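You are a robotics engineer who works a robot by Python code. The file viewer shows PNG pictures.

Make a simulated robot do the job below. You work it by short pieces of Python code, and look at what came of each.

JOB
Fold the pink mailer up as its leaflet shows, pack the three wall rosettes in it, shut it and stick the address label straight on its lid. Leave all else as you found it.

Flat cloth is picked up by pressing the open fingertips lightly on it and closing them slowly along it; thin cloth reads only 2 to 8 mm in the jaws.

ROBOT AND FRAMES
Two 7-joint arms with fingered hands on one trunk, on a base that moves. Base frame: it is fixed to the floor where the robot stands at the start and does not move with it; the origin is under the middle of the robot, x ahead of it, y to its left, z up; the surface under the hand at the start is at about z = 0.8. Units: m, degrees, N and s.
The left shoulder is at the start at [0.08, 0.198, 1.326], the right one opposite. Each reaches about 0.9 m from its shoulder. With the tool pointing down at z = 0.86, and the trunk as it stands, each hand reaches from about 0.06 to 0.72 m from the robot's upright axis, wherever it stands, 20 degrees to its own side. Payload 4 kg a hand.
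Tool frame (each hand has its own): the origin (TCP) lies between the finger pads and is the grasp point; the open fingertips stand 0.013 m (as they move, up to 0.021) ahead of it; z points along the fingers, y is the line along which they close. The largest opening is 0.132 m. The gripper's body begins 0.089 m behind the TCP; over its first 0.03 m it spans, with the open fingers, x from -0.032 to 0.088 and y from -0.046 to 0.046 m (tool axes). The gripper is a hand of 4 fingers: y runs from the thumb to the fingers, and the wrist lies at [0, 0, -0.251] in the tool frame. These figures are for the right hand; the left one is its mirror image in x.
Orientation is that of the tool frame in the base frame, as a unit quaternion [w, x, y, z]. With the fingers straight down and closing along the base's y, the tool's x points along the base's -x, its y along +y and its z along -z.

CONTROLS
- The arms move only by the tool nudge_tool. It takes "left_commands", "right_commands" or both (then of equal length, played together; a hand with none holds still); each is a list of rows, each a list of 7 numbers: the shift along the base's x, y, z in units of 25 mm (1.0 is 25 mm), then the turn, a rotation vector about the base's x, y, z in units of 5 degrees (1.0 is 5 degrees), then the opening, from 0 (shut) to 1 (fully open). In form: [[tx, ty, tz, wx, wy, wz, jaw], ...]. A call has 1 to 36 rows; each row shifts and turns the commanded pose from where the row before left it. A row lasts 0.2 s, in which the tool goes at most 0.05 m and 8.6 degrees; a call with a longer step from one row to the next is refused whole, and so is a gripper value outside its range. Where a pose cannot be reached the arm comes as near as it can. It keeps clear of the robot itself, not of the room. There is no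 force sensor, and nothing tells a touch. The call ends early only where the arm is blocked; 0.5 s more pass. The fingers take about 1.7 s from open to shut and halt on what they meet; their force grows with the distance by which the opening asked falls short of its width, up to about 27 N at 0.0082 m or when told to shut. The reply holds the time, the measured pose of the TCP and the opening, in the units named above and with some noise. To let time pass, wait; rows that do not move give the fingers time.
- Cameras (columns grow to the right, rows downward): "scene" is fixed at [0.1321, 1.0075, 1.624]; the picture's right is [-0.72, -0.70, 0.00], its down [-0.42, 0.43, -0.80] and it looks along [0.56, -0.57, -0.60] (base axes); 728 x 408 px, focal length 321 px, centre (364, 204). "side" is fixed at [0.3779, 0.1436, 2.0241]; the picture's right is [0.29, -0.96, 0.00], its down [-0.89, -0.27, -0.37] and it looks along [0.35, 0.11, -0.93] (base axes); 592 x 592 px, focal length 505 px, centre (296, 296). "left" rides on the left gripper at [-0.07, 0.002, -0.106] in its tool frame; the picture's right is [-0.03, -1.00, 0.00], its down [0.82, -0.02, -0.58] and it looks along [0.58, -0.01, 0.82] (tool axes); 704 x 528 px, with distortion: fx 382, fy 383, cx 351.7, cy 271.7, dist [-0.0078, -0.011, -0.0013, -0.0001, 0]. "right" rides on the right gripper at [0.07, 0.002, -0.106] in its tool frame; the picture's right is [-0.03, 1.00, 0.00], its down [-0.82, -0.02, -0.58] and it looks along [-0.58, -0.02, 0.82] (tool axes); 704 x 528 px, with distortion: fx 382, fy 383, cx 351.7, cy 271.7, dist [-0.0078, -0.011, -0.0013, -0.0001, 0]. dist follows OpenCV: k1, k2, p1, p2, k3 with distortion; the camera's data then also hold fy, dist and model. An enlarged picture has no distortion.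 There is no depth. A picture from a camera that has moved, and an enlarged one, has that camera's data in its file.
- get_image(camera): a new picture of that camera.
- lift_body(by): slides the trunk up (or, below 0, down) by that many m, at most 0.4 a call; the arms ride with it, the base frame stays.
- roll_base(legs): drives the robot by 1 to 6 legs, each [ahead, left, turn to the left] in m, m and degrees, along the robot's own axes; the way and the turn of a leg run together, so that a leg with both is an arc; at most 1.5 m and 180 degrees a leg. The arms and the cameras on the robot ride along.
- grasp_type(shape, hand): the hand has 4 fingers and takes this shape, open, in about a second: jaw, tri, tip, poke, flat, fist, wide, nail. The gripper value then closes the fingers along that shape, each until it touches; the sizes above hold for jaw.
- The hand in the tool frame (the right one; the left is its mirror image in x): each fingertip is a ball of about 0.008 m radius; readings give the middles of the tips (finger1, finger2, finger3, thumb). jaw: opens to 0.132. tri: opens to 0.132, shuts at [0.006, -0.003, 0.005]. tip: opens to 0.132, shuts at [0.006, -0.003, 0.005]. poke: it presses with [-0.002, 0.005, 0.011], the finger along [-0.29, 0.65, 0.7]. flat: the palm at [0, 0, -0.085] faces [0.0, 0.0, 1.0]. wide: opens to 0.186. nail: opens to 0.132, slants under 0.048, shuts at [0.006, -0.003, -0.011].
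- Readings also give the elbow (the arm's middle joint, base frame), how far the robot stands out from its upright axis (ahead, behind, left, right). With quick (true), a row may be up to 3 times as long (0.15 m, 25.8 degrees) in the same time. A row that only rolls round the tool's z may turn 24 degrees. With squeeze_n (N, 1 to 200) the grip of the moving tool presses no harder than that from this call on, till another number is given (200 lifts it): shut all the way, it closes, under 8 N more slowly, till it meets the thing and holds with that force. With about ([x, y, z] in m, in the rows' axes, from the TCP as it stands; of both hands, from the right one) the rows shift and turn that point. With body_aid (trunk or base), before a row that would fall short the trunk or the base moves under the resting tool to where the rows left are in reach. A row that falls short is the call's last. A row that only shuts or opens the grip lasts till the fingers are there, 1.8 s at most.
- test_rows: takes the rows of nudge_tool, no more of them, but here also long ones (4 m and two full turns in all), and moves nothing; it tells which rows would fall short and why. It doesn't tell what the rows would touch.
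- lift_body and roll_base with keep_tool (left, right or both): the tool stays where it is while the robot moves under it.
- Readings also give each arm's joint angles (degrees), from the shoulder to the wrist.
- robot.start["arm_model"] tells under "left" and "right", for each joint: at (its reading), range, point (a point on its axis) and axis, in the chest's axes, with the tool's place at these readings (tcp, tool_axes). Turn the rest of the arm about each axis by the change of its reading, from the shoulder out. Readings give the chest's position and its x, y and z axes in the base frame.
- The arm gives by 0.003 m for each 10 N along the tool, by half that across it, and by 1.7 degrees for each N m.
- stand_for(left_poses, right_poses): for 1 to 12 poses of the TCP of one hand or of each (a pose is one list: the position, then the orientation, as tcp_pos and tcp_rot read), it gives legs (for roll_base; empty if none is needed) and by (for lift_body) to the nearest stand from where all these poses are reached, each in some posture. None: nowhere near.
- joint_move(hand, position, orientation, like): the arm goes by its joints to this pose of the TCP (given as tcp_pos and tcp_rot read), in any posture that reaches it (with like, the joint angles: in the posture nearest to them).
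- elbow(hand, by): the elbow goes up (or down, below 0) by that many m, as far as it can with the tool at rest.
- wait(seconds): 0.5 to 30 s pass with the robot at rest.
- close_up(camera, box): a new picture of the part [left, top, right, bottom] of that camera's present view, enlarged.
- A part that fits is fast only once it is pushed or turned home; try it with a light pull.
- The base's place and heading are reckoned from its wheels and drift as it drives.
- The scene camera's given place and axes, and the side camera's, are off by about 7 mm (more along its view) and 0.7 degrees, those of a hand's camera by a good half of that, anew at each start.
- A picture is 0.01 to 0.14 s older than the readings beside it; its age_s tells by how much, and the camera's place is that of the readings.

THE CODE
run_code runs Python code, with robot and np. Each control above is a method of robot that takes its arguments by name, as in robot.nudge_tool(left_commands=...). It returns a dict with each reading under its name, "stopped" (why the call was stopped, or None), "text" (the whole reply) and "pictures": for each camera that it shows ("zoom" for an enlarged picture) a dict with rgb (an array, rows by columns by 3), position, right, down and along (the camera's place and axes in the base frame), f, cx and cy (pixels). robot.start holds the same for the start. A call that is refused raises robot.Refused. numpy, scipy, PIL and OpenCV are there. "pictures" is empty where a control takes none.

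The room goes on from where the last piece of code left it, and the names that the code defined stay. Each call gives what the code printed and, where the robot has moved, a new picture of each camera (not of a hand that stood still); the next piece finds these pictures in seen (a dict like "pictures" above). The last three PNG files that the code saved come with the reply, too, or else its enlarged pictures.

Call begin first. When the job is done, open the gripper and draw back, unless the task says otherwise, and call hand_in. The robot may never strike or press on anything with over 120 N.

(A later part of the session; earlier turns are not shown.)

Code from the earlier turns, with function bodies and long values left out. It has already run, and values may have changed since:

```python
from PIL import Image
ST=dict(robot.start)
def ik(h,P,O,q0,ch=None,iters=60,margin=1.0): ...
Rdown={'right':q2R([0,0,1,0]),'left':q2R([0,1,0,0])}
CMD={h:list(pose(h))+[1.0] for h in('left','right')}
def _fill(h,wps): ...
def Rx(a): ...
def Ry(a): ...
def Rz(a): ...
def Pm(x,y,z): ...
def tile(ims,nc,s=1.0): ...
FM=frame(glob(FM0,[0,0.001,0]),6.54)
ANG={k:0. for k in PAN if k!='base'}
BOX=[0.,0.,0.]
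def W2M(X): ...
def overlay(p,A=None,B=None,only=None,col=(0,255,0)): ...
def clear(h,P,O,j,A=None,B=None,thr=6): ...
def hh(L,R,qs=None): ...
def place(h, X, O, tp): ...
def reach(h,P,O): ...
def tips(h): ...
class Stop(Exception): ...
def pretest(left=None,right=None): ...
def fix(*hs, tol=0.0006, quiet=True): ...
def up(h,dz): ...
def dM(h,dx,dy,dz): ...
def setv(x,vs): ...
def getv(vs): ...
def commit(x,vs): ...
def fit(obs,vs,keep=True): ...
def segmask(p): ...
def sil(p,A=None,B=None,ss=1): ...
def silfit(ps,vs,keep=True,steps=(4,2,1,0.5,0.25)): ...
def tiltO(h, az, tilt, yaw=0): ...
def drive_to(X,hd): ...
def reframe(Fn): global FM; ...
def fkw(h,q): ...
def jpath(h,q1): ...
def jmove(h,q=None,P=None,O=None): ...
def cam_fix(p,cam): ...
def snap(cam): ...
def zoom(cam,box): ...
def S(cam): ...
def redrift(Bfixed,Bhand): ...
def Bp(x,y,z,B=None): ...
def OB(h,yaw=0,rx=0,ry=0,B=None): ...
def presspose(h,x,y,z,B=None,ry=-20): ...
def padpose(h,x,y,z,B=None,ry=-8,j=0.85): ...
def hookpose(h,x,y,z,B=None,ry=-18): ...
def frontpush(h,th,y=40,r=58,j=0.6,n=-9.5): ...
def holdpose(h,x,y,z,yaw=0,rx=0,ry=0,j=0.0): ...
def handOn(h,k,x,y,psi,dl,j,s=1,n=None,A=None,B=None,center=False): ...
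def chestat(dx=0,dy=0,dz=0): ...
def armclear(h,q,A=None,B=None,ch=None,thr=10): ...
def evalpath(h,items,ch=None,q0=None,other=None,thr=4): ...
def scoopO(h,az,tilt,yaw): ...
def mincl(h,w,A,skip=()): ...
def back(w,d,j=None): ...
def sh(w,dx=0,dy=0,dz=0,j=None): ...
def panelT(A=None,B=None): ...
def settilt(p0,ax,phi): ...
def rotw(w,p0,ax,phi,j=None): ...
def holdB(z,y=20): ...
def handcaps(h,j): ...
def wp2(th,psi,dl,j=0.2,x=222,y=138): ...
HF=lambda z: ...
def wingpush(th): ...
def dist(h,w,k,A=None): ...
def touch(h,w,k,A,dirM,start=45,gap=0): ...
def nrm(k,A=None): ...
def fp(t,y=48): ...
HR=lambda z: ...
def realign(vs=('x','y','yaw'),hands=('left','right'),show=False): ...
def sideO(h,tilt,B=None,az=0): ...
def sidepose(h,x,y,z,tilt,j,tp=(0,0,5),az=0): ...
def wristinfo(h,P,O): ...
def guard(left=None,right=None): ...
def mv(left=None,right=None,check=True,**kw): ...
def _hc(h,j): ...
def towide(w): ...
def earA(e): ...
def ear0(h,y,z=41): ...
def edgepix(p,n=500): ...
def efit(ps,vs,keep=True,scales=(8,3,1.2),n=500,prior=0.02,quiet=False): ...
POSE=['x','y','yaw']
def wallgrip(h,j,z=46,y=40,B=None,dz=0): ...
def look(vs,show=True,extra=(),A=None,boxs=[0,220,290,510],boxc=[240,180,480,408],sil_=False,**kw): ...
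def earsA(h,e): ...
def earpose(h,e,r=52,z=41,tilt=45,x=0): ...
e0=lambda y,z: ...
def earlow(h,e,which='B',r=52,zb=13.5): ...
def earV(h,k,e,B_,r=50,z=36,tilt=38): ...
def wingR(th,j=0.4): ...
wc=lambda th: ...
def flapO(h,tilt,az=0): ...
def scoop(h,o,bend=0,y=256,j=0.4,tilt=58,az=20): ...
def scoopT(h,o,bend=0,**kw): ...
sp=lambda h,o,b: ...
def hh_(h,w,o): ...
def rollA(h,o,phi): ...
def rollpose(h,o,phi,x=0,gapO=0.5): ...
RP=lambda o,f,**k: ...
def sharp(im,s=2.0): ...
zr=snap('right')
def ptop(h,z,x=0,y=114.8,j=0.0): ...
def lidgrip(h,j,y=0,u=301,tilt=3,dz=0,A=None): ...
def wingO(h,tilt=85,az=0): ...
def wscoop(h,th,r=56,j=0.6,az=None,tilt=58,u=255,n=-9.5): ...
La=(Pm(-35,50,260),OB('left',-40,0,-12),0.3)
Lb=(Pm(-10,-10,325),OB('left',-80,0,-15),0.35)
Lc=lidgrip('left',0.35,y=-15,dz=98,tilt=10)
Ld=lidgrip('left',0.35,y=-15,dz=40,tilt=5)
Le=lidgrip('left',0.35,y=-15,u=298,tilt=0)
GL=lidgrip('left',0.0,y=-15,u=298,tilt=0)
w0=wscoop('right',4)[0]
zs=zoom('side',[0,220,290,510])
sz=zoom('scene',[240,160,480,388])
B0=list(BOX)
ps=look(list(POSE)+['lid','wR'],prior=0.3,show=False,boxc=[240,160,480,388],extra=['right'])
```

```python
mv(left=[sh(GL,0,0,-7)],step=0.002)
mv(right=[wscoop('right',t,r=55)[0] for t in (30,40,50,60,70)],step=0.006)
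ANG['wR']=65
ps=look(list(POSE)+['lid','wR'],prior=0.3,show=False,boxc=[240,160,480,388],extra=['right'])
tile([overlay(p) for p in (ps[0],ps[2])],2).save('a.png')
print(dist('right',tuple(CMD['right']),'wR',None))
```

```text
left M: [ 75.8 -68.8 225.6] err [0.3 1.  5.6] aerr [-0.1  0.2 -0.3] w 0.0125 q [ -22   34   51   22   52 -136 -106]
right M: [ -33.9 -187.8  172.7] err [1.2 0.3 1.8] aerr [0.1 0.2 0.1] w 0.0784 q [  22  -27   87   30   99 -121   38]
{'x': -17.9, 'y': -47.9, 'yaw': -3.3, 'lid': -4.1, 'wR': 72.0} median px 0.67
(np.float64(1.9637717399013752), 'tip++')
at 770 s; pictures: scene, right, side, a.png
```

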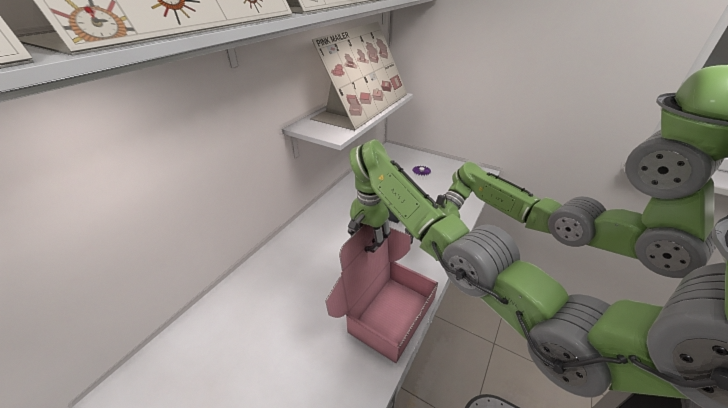

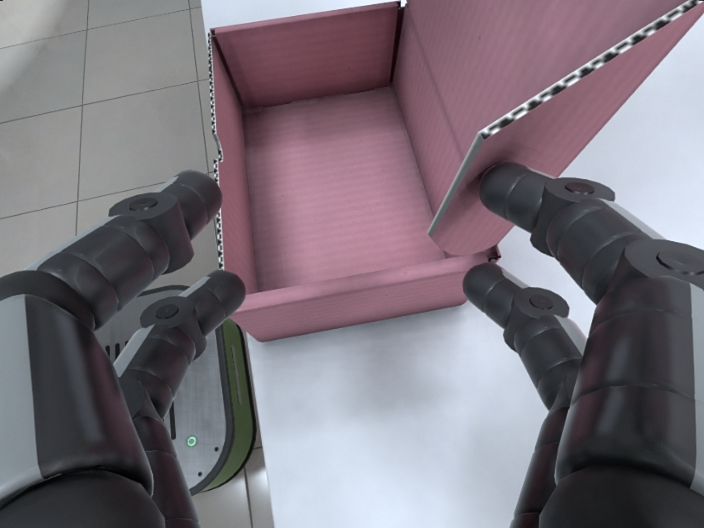

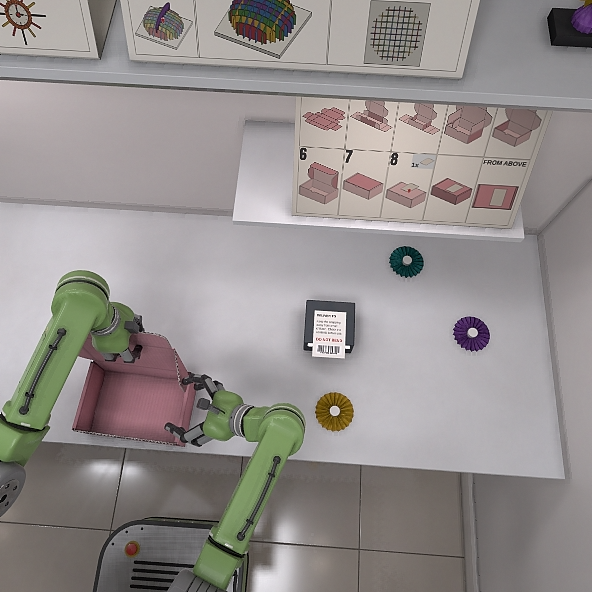

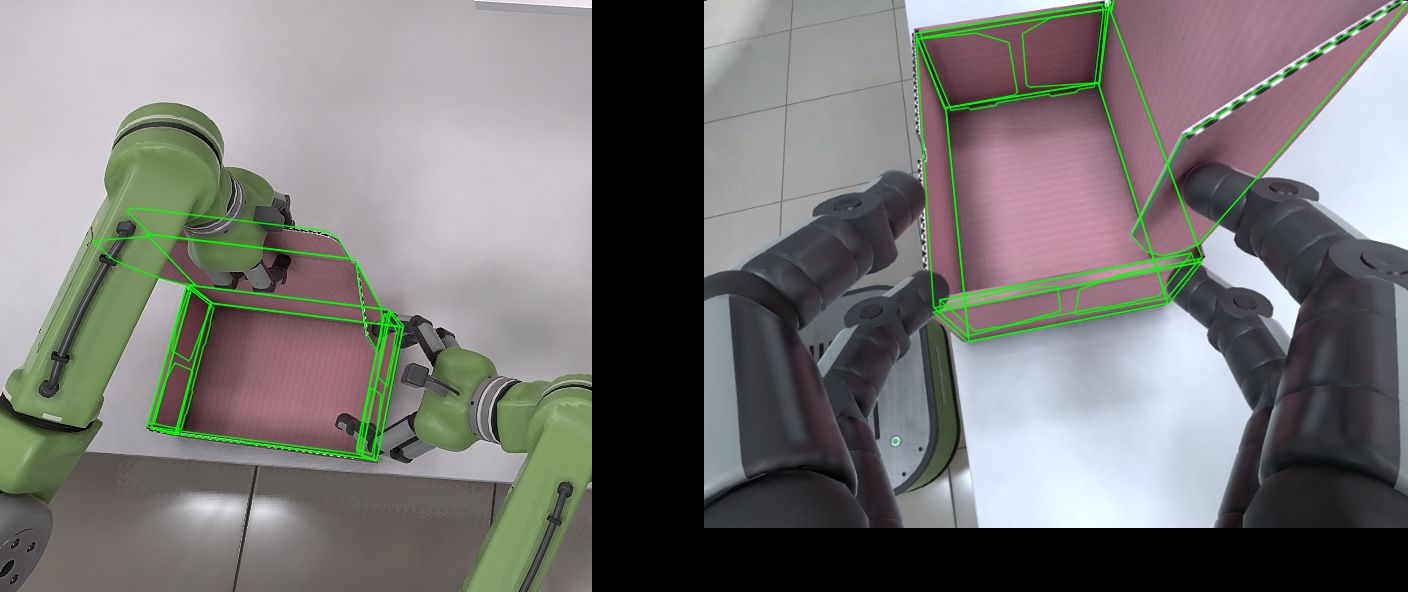

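```python
def wingto(h,ths,back=60,r=55):
    K='w'+h[0].upper()
    mv(**{h:[wscoop(h,t,r=r)[0] for t in ths]},step=0.006)
    ANG[K]=ths[-1]
    p1=look([K],prior=0.3,show=False,boxc=[240,160,480,388],extra=[h]); pk=ANG[K]
    mv(**{h:[wscoop(h,t,r=r)[0] for t in np.linspace(ths[-1],back,5)[1:]]},step=0.01)
    ANG[K]=pk-38
    p2=look([K],prior=0.2,show=False,boxc=[240,160,480,388],extra=[h])
    tile([overlay(p) for p in (p1[0],p1[2],p2[0],p2[2])],2).save('a.png'); print('peak',pk,'rest',ANG[K])
evalpath('right',[(th,*wscoop('right',th)) for th in [80,100,118,125]],other=tuple(CMD['left']),thr=8)
wingto('right',[80,90,100,110,117],back=62)
```

```text
80 [21, -29, 88, 33, 98, -118, 37] ok {'wR': ('tip++', -0.0)}  (92.1, 'tip++', 'tip++')
100 [17, -37, 89, 39, 93, -110, 37] ok {'wR': ('tip++', 0.0)}  (78.1, 'tip++', 'tip++')
118 [14, -42, 90, 44, 88, -101, 37] ok {'wR': ('tip++', 0.0)}  (63.9, 'tip++', 'tip++')
125 [12, -43, 90, 45, 86, -97, 38] ok {'wR': ('tip++', -0.0)}  (58.2, 'tip++', 'tip++')
right M: [ -35.  -135.3  173.4] err [-0.  -0.1  1.7] aerr [ 0.2  0.  -0.1] w 0.078 q [  14  -42   90   44   89 -102   37]
{'wR': 121.5} median px 0.82
right M: [ -26.1 -193.5  172. ] err [2.8 1.9 1.3] aerr [ 0.3 -0.2 -0.1] w 0.0788 q [  22  -23   85   27  100 -122   36]
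{'wR': 77.4} median px 0.86
peak 121.48115263468004 rest 77.40592614385237
at 774 s; pictures: scene, right, side, a.png
```

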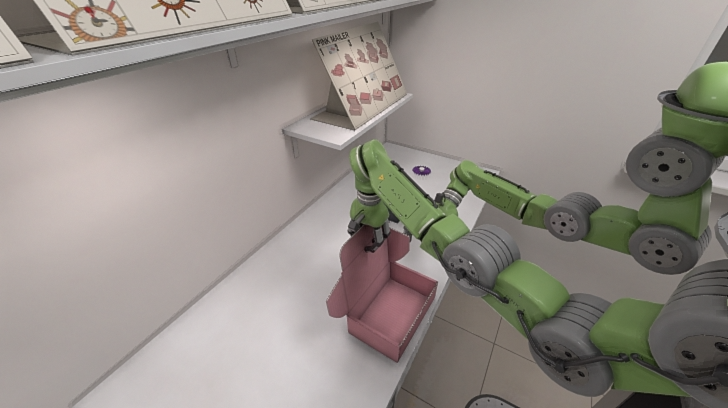

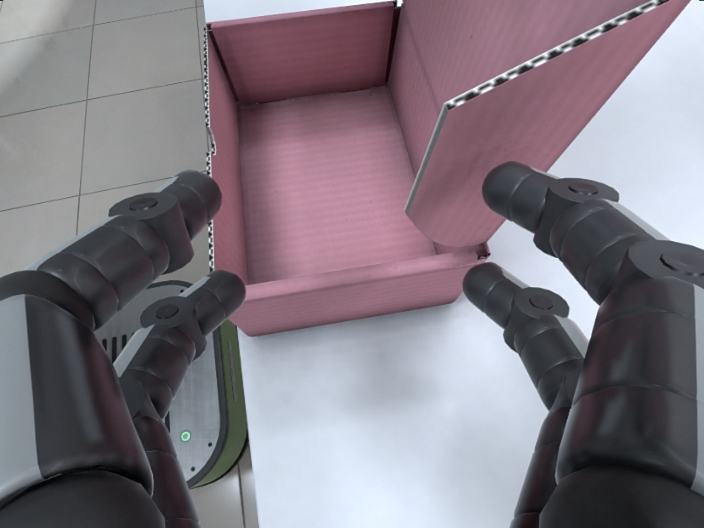

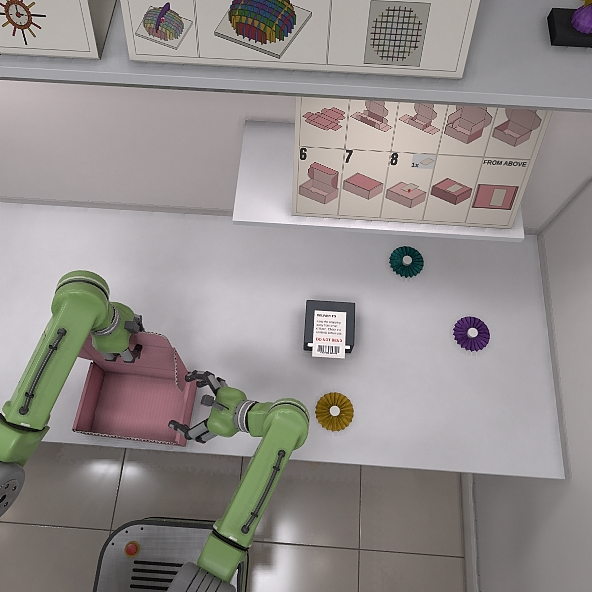

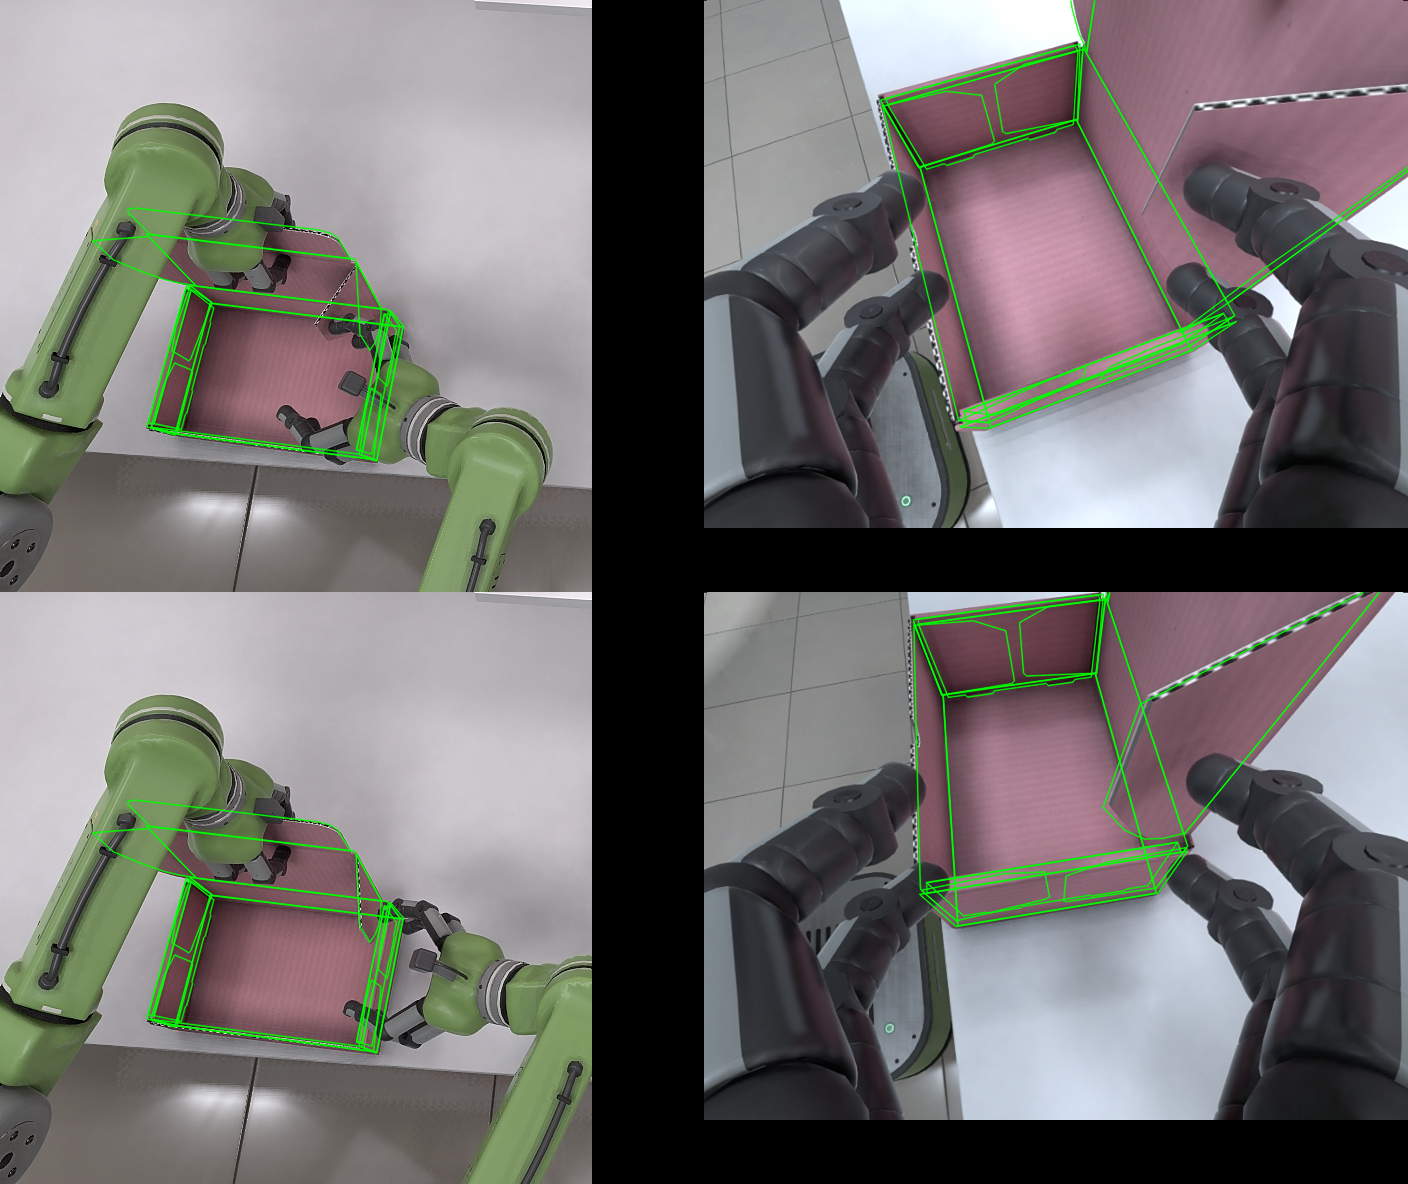

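```python
wingto('right',[75,90,100,110,119,127],back=66)
ps=look(list(POSE)+['lid','wR'],prior=0.3,show=False,boxc=[240,160,480,388])
```

```text
STOPPED stopped in row 12 (right hand): the arm was blocked (arm near the robot's body); the commanded pose is now the measured one
t: 776.9
left_tcp_pos: [0.5492, 0.5421, 1.0247]
left_tcp_rot: [0.002, 0.783, -0.622, 0.0]
left_grip_width: 0.0123
left_shape: jaw
left_elbow: [0.2506, 0.5941, 1.2208]
right_tcp_pos: [0.4549, 0.4451, 0.971]
right_tcp_rot: [-0.319, 0.661, 0.573, 0.366]
right_grip_width: 0.0784
right_shape: jaw
right_elbow: [0.1141, 0.2532, 1.1371]
right joints allow a turn about the tool's z of: [0.0, -230.0]
trunk travel left (down, up): [-0.755, 0.085]
robot x, y, heading: [-0.0428, 0.4278, 12.8]
stands out: [0.663, 0.275, 0.285, 0.338]
stopped in row 12 (right hand): the arm was blocked (arm near the robot's body); the commanded pose is now the measured one
right M: [ -36.  -143.2  171. ] err [0. 0. 0.] aerr [0. 0. 0.] w 0.0784 q [  16  -41   90   41   90 -104   36]
Traceback (most recent call last):
  File "code126", line 1, in <module>
    wingto('right',[75,90,100,110,119,127],back=66)
    ~~~~~~^^^^^^^^^^^^^^^^^^^^^^^^^^^^^^^^^^^^^^^^^
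  File "code125", line 3, in wingto
    mv(**{h:[wscoop(h,t,r=r)[0] for t in ths]},step=0.006)
    ~~^^^^^^^^^^^^^^^^^^^^^^^^^^^^^^^^^^^^^^^^^^^^^^^^^^^^
  File "code63", line 21, in mv
    if not _go(left,right,**kw): raise Stop('stopped')
                                 ^^^^^^^^^^^^^^^^^^^^^
Stop: stopped
at 777 s; pictures: scene, right, side
```

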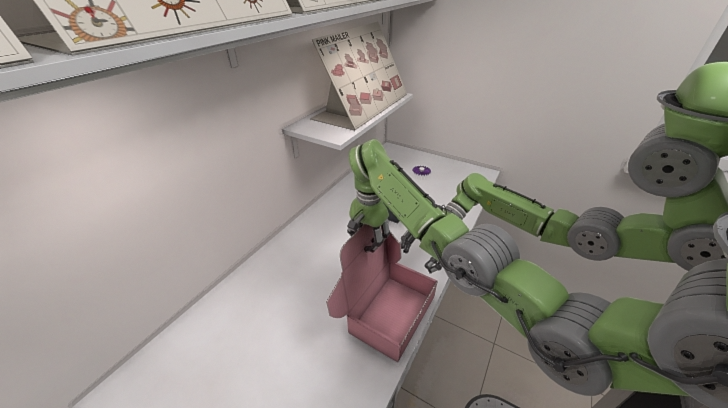

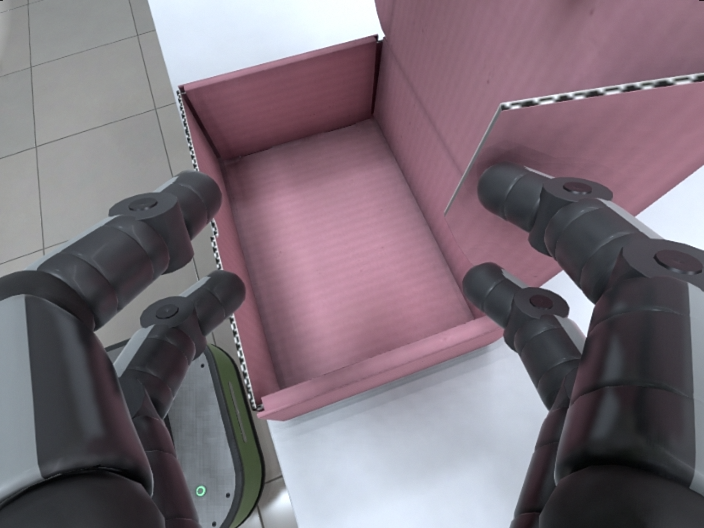

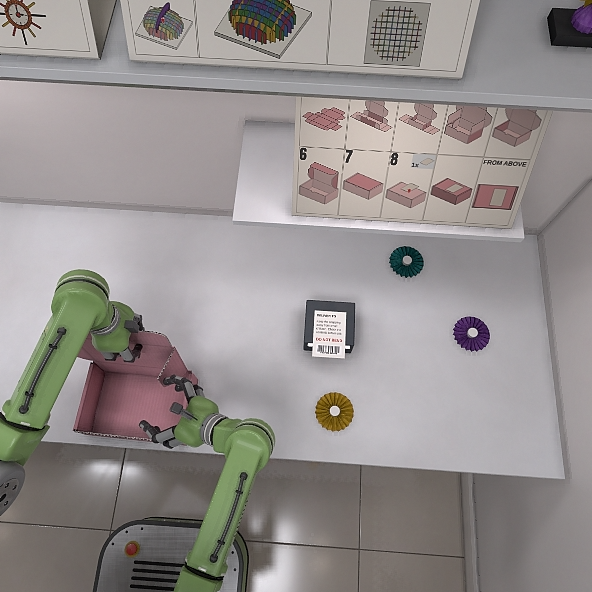

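```python
print(wristinfo('right',*CMD['right'][:2]), wristinfo('right',*wscoop('right',127)[0][:2]))
mv(right=[wscoop('right',t,r=55,az=a)[0] for t,a in ((100,10),(85,5),(66,3))],step=0.01)
ANG['wR']=80
ps=look(list(POSE)+['lid','wR'],prior=0.3,show=False,boxc=[240,160,480,388],extra=['right'])
for az in (-5,0,5):
    evalpath('right',[(th,*wscoop('right',th,az=az,r=55)) for th in [80,100,118,128]],other=tuple(CMD['left']),thr=8)
    print(wristinfo('right',*wscoop('right',128,az=az)[0][:2]))
```

```text
(np.float64(0.42563740563125874), np.float64(15.676515204828695)) (np.float64(0.4129599248970797), np.float64(11.902900440570793))
right M: [ -30.3 -198.1  173. ] err [ 0.1 -1.4  2. ] aerr [-0.2 -0.1 -0.1] w 0.0785 q [  22  -18   84   23  102 -128   36]
{'x': -16.6, 'y': -51.4, 'yaw': -1.6, 'lid': -3.7, 'wR': 83.1} median px 0.73
80 [20, -5, 77, 14, 106, -137, 35] ok {'wR': ('tip++', -0.0)}  (91.7, 'tip++', 'tip++')
100 [18, -8, 79, 16, 105, -134, 36] ok {'wR': ('tip++', -0.0)}  (77.7, 'tip++', 'tip++')
118 [16, -9, 78, 18, 104, -131, 35] ok {'wR': ('tip++', 0.0)}  (63.5, 'tip++', 'tip++')
128 [14, -8, 77, 18, 103, -130, 35] ok {'wR': ('tip++', -0.0)}  (55.3, 'tip++', 'tip++')
(np.float64(0.5100659893349853), np.float64(14.579396932705574))
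80 [20, -12, 80, 19, 104, -131, 36] ok {'wR': ('tip++', -0.0)}  (91.7, 'tip++', 'tip++')
100 [18, -15, 82, 21, 103, -129, 36] ok {'wR': ('tip++', -0.0)}  (77.7, 'tip++', 'tip++')
118 [16, -15, 81, 22, 101, -126, 35] ok {'wR': ('tip++', -0.0)}  (63.5, 'tip++', 'tip++')
128 [15, -15, 81, 23, 100, -124, 35] ok {'wR': ('tip++', -0.0)}  (55.3, 'tip++', 'tip++')
(np.float64(0.49241052688395054), np.float64(14.73267812800188))
80 [21, -19, 83, 24, 101, -126, 36] ok {'wR': ('tip++', -0.0)}  (91.7, 'tip++', 'tip++')
100 [18, -21, 85, 26, 100, -123, 36] ok {'wR': ('tip++', -0.0)}  (77.7, 'tip++', 'tip++')
118 [16, -22, 84, 27, 98, -120, 36] ok {'wR': ('tip++', -0.0)}  (63.5, 'tip++', 'tip++')
128 [14, -21, 84, 27, 98, -118, 35] ok {'wR': ('tip++', -0.0)}  (55.3, 'tip++', 'tip++')
(np.float64(0.47493288083586227), np.float64(14.65429069116172))
at 779 s; pictures: scene, right, side, 949_zoom.png, 950_zoom.png
```

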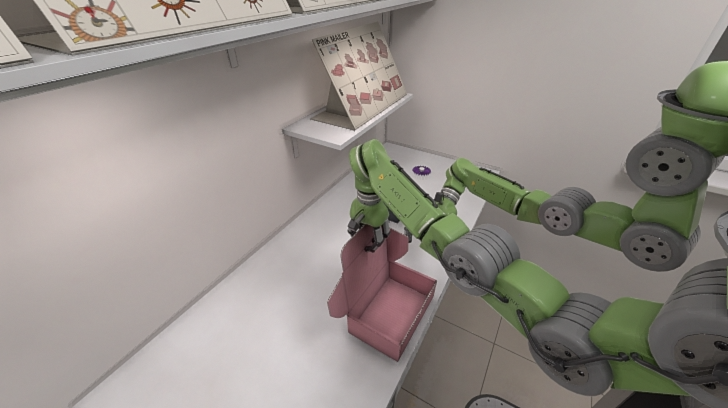

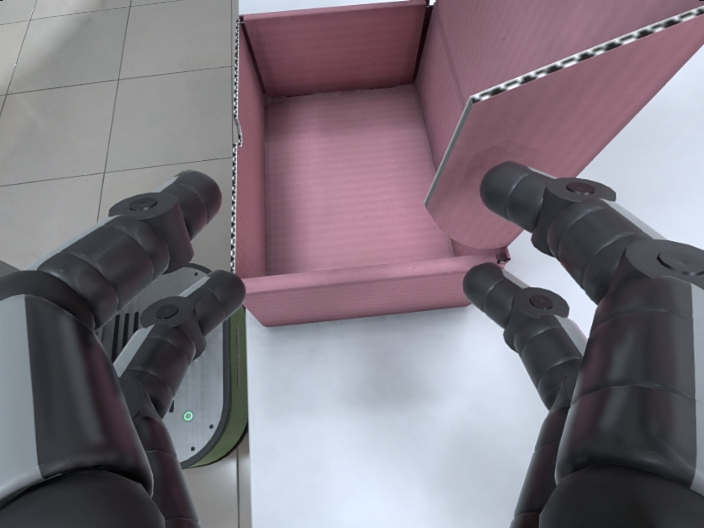

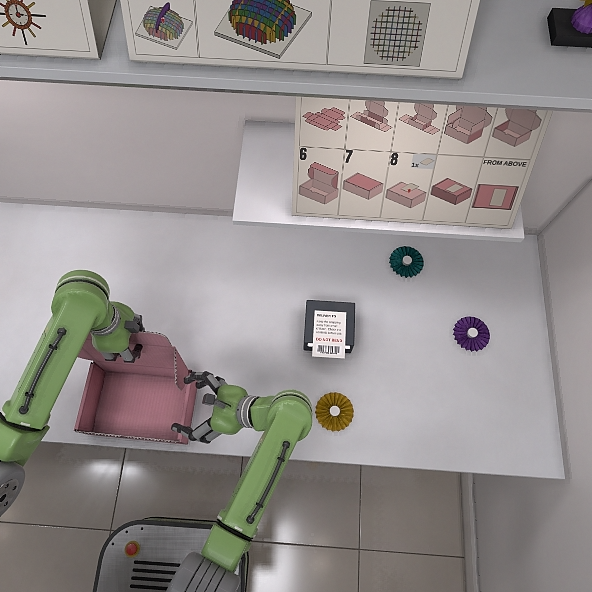

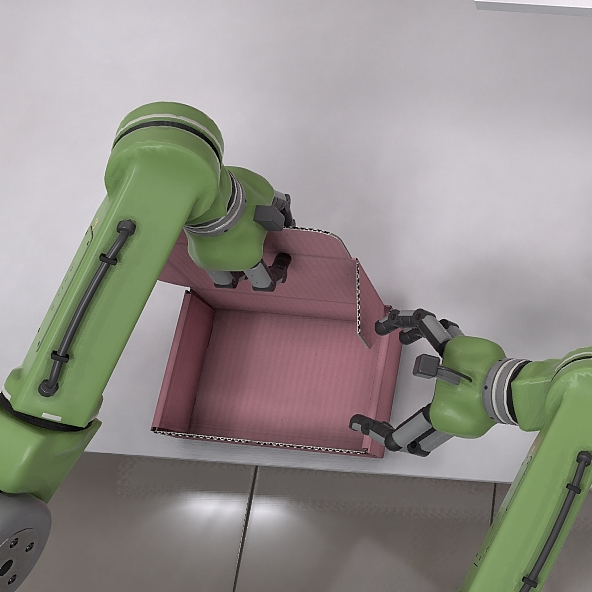

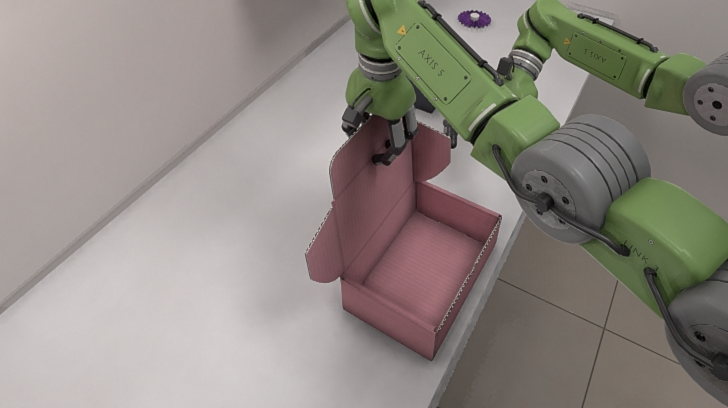

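```python
_guard0=guard if '_guard0' not in globals() else _guard0
def guard(left=None,right=None):
    if not _guard0(left,right): return False
    for h,wps in(('left',left),('right',right)):
        if wps is None: continue
        q=np.array(ST[h+'_joint angles']); q20=q[1]
        for i,(P1,O1,j1) in enumerate(_fill(h,wps)):
            q,e=ik(h,P1,O1,q,iters=40)
            if e<2e-3 and q[1]<-34 and q[1]<q20-1: print('GUARD J2',h,i,q.round()); return False
    return True
def wingto(h,ths,back=60,r=55,az=0):
    K='w'+h[0].upper()
    mv(**{h:[wscoop(h,t,r=r,az=az)[0] for t in ths]},step=0.006)
    ANG[K]=ths[-1]
    p1=look([K],prior=0.3,show=False,boxc=[240,160,480,388],extra=[h]); pk=ANG[K]; o1=[overlay(p1[0]),overlay(p1[2])]
    mv(**{h:[wscoop(h,t,r=r,az=az)[0] for t in np.linspace(ths[-1],back,5)[1:]]},step=0.01)
    ANG[K]=pk-40
    p2=look(list(POSE)+[K],prior=0.2,show=False,boxc=[240,160,480,388],extra=[h])
    tile(o1+[overlay(p2[0]),overlay(p2[2])],2).save('a.png'); print('peak',pk,'rest',ANG[K])
wingto('right',[78,90,100,110,119,128],back=66)
```

```text
right M: [ -26.5 -146.3  171.4] err [-0.4 -0.7  0.4] aerr [-0.   0.1  0.1] w 0.0778 q [  15  -16   82   23  101 -125   35]
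{'wR': 128.6} median px 0.72
right M: [ -25.9 -201.3  172.9] err [-1.   1.8  2.1] aerr [0.  0.  0.1] w 0.0793 q [  22   -9   80   16  104 -132   34]
{'x': -16.1, 'y': -51.3, 'yaw': -1.0, 'wR': 88.3} median px 0.76
peak 128.57067797158146 rest 88.29062151033375
at 784 s; pictures: scene, right, side, a.png
```

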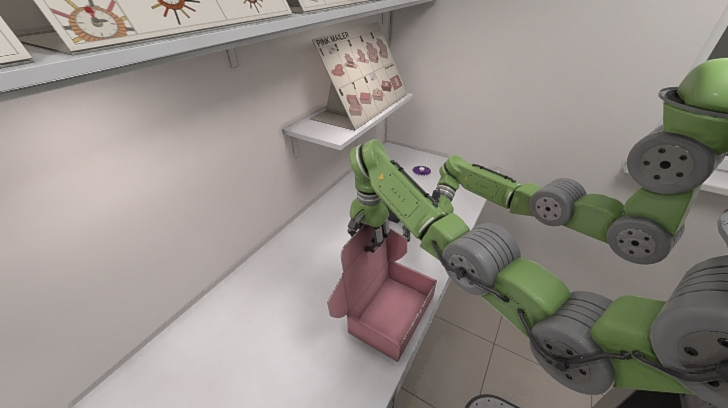

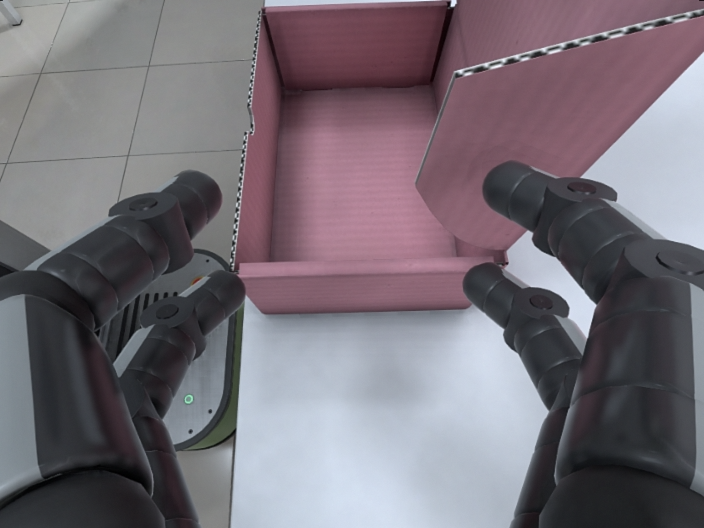

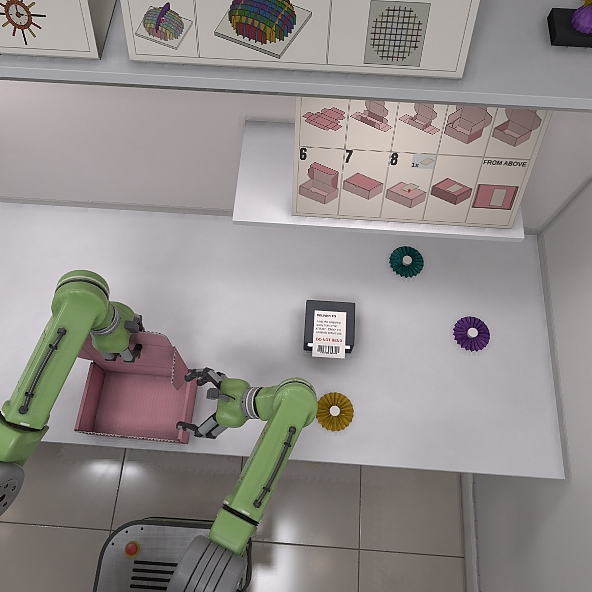

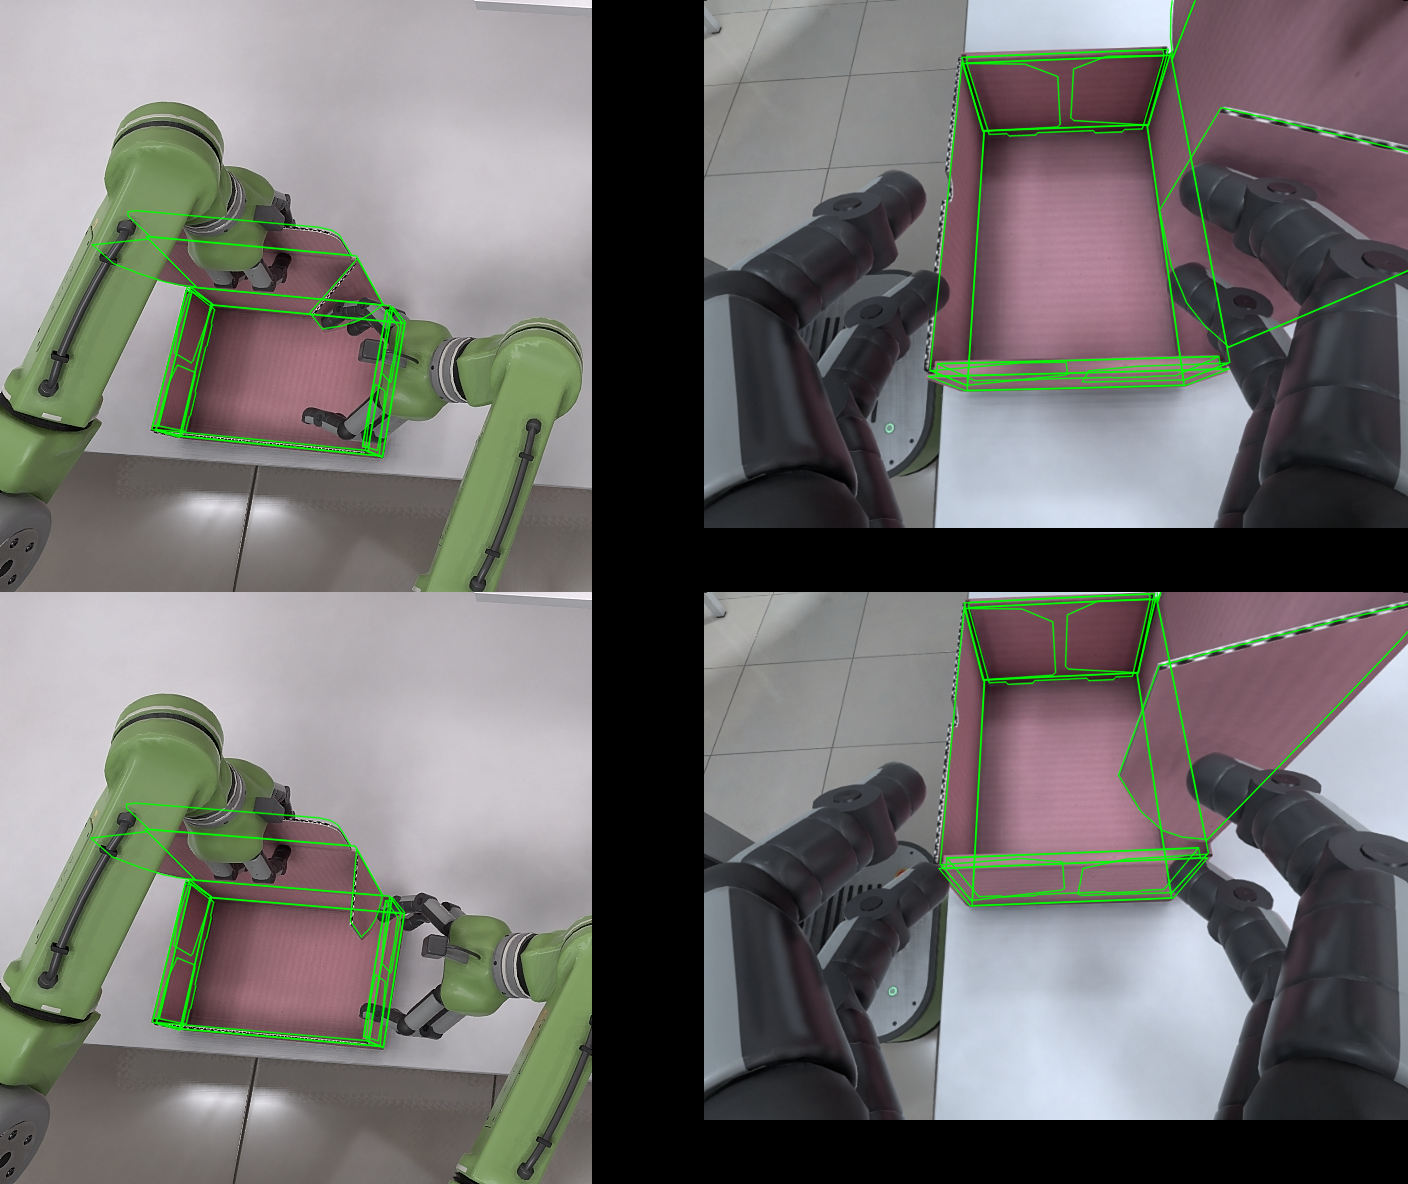

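```python
mv(right=[sh(tuple(CMD['right']),0,-50,25)],step=0.015)
mv(left=[GL],step=0.003)
mv(left=[sh(GL,0,0,0,0.35)],jstep=0.08)
Lup=sh(GL,0,0,100,0.35)
mv(left=[sh(GL,0,0,50,0.35),Lup],step=0.015)
La=(Pm(20,100,320),FM[1]@Rx(-20)@Rz(-40)@Rdown['left'],0.5)
Lb=(Pm(0,180,250),FM[1]@Rx(-42)@Rz(25)@Rdown['left'],0.6)
w0=wscoop('left',0,az=5)[0]
Lc=sh(w0,14,65,20)
evalpath('left',[('a',La,None),('b',Lb,None),('c',Lc,None),('d',sh(w0,14,0,0),None)],thr=25)
mv(left=[La,Lb,Lc],step=0.025,astep=8)
ps=look(list(POSE)+['lid','tuck','wL','wR'],prior=0.5,boxc=[240,160,480,388])
```

```text
right M: [ -26.3 -251.   195.6] err [-1.3  2.1 -0.2] aerr [-0.  -0.1  0. ] w 0.0793 q [  28   -3   80   12  111 -143   40]
left M: [ 77.  -69.9 231.7] err [ 1.5 -0.1  4.7] aerr [-0.1  0.1 -0.3] w 0.0118 q [ -22   33   52   21   51 -135 -106]
left M: [ 76.9 -69.8 231.8] err [1.4 0.  4.8] aerr [-0.1  0.1 -0.3] w 0.0458 q [ -22   33   52   21   51 -135 -106]
left M: [ 75.9 -70.1 331.1] err [ 0.4 -0.3  4.1] aerr [-0.1  0.1 -0.3] w 0.0455 q [ -22   43   61    8   59 -146  -98]
a [5, 9, 94, 13, 90, -156, -58] ok {}  
b [24, 8, 86, 4, 101, -147, -19] ok {}  
c [27, 30, 48, 3, 102, -132, 27] ok {}  
d [21, 19, 55, 8, 99, -124, 27] ok {'wL': ('tip-+', 16.5)}  
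left M: [ 54.1 184.8 190.8] err [ 2.6 -0.6  5.6] aerr [ 0.1 -0.1  0. ] w 0.0775 q [  27   28   54    1  102 -133   29]
{'x': -12.2, 'y': -53.6, 'yaw': -1.5, 'lid': -1.4, 'tuck': 2.0, 'wL': 1.2, 'wR': 87.4} median px 0.68
at 796 s; pictures: scene, right, left, side, a.png
```

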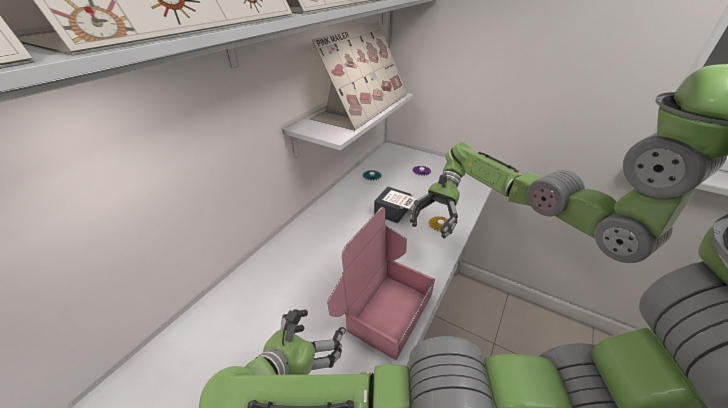

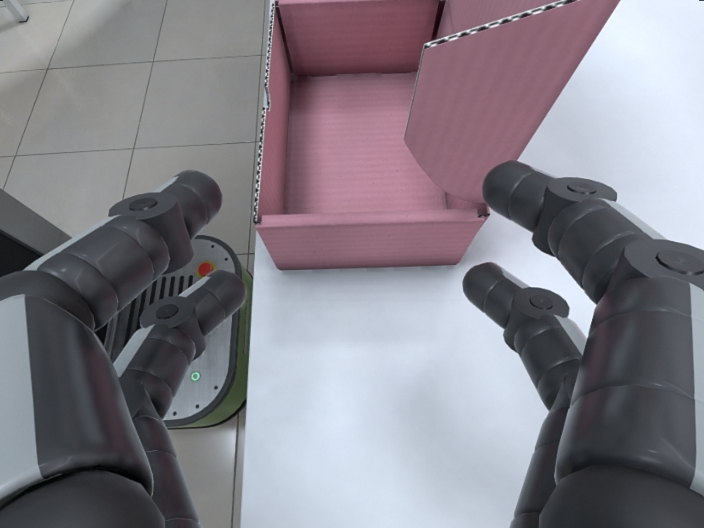

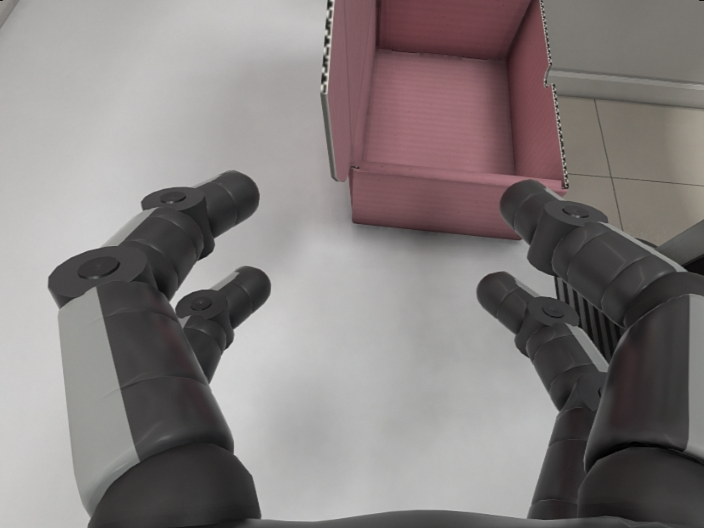

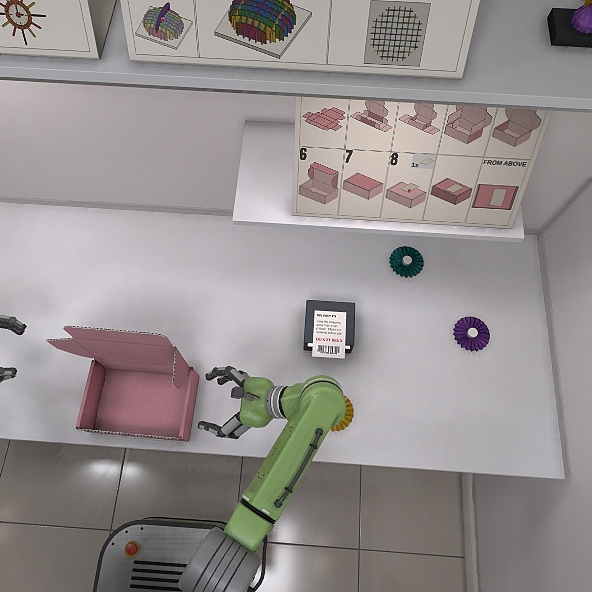

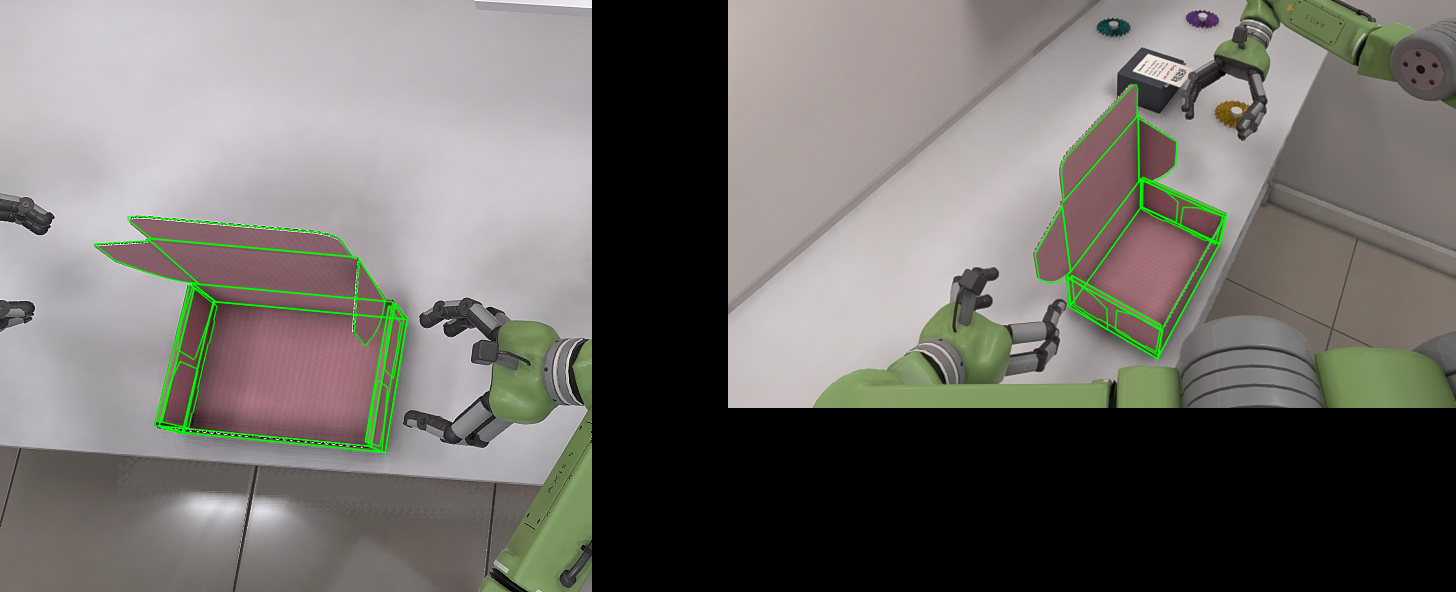

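```python
Ra=(Pm(-10,-250,280),FM[1]@Rx(38)@Rz(-25)@Rdown['right'],0.5)
Rb=(Pm(10,-190,328),FM[1]@Rx(18)@Rz(40)@Rdown['right'],0.4)
Rc_=lidgrip('right',0.35,y=15,dz=98,tilt=8)
evalpath('right',[('a',Ra,None),('b',Rb,None),('c',Rc_,None),('e',lidgrip('right',0.35,y=15,u=298,tilt=0),None)],thr=25)
mv(right=[Ra,Rb,Rc_],step=0.025,astep=8)
fix('right','left')
zr=snap('right')
Image.fromarray(overlay(zr)).save('a.png')
```

```text
a [20, -1, 90, 21, 114, -163, 6] ok {}  
b [2, 8, 94, 16, 94, -163, -49] E9 {}  
c [-23, 33, 55, 36, 68, -162, -85] ok {}  
e [-21, 37, 35, 43, 63, -151, -94] ok {'lid': ('tip-+', 21.5), 'tuck': ('palm', 15.8)}  
right hand would fall short: row 2 (row 2: joint 3, 6 at its end (1 is at the shoulder); short by 0.036 m and 31.0 degrees; another posture of the arm reaches the last pose; with body_aid the robot looks for a place from which the rows are in reach)
right fingertips at the last pose, as now bent (base frame): [[0.499, 0.542, 1.116], [0.493, 0.578, 1.117], [0.584, 0.596, 1.13], [0.592, 0.559, 1.13]]
Traceback (most recent call last):
  File "code130", line 5, in <module>
    mv(right=[Ra,Rb,Rc_],step=0.025,astep=8)
    ~~^^^^^^^^^^^^^^^^^^^^^^^^^^^^^^^^^^^^^^
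  File "code63", line 20, in mv
    if not ok: print(t); raise Stop('unreachable')
                         ^^^^^^^^^^^^^^^^^^^^^^^^^
Stop: unreachable
at 796 s; pictures: scene, side
```

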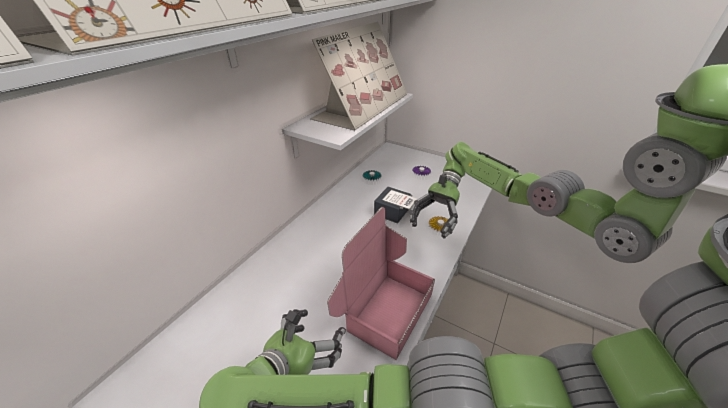

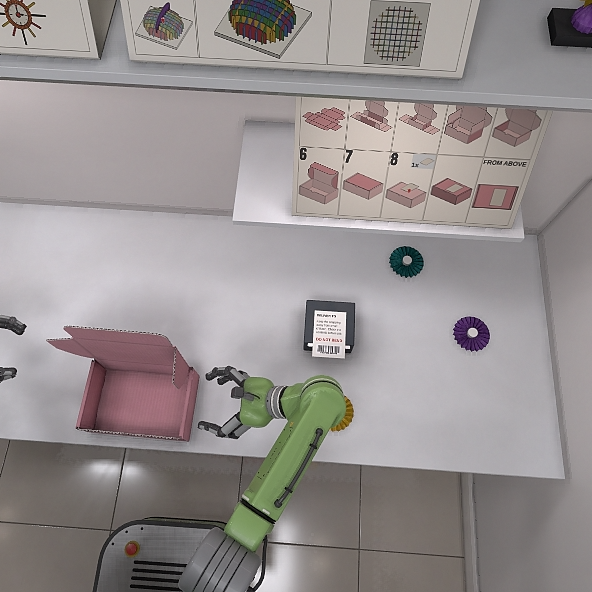

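```python
Ra=(Pm(0,-255,260),FM[1]@Ry(-12)@Rx(38)@Rz(-25)@Rdown['right'],0.5)
Rb=(Pm(20,-200,325),FM[1]@Ry(-18)@Rx(20)@Rz(45)@Rdown['right'],0.4)
Rc_=lidgrip('right',0.35,y=15,dz=98,tilt=10)
evalpath('right',[('a',Ra,None),('b',Rb,None),('c',Rc_,None)],thr=25)
mv(right=[Ra,Rb,Rc_],step=0.025,astep=8)
fix('right','left')
zr=snap('right')
Image.fromarray(overlay(zr)).save('a.png')
```

```text
a [22, -8, 77, 47, 107, -152, -8] ok {}  
b [5, -4, 76, 65, 98, -163, -55] ok {}  
c [-23, 31, 55, 40, 67, -161, -86] ok {}  
right M: [ 75.3 -38.  326.5] err [-0.3  2.9 -1.4] aerr [0.1 0.3 0.2] w 0.0457 q [ -23   26   62   34   57 -150  -95]
at 804 s; pictures: scene, right, left, side, a.png
```

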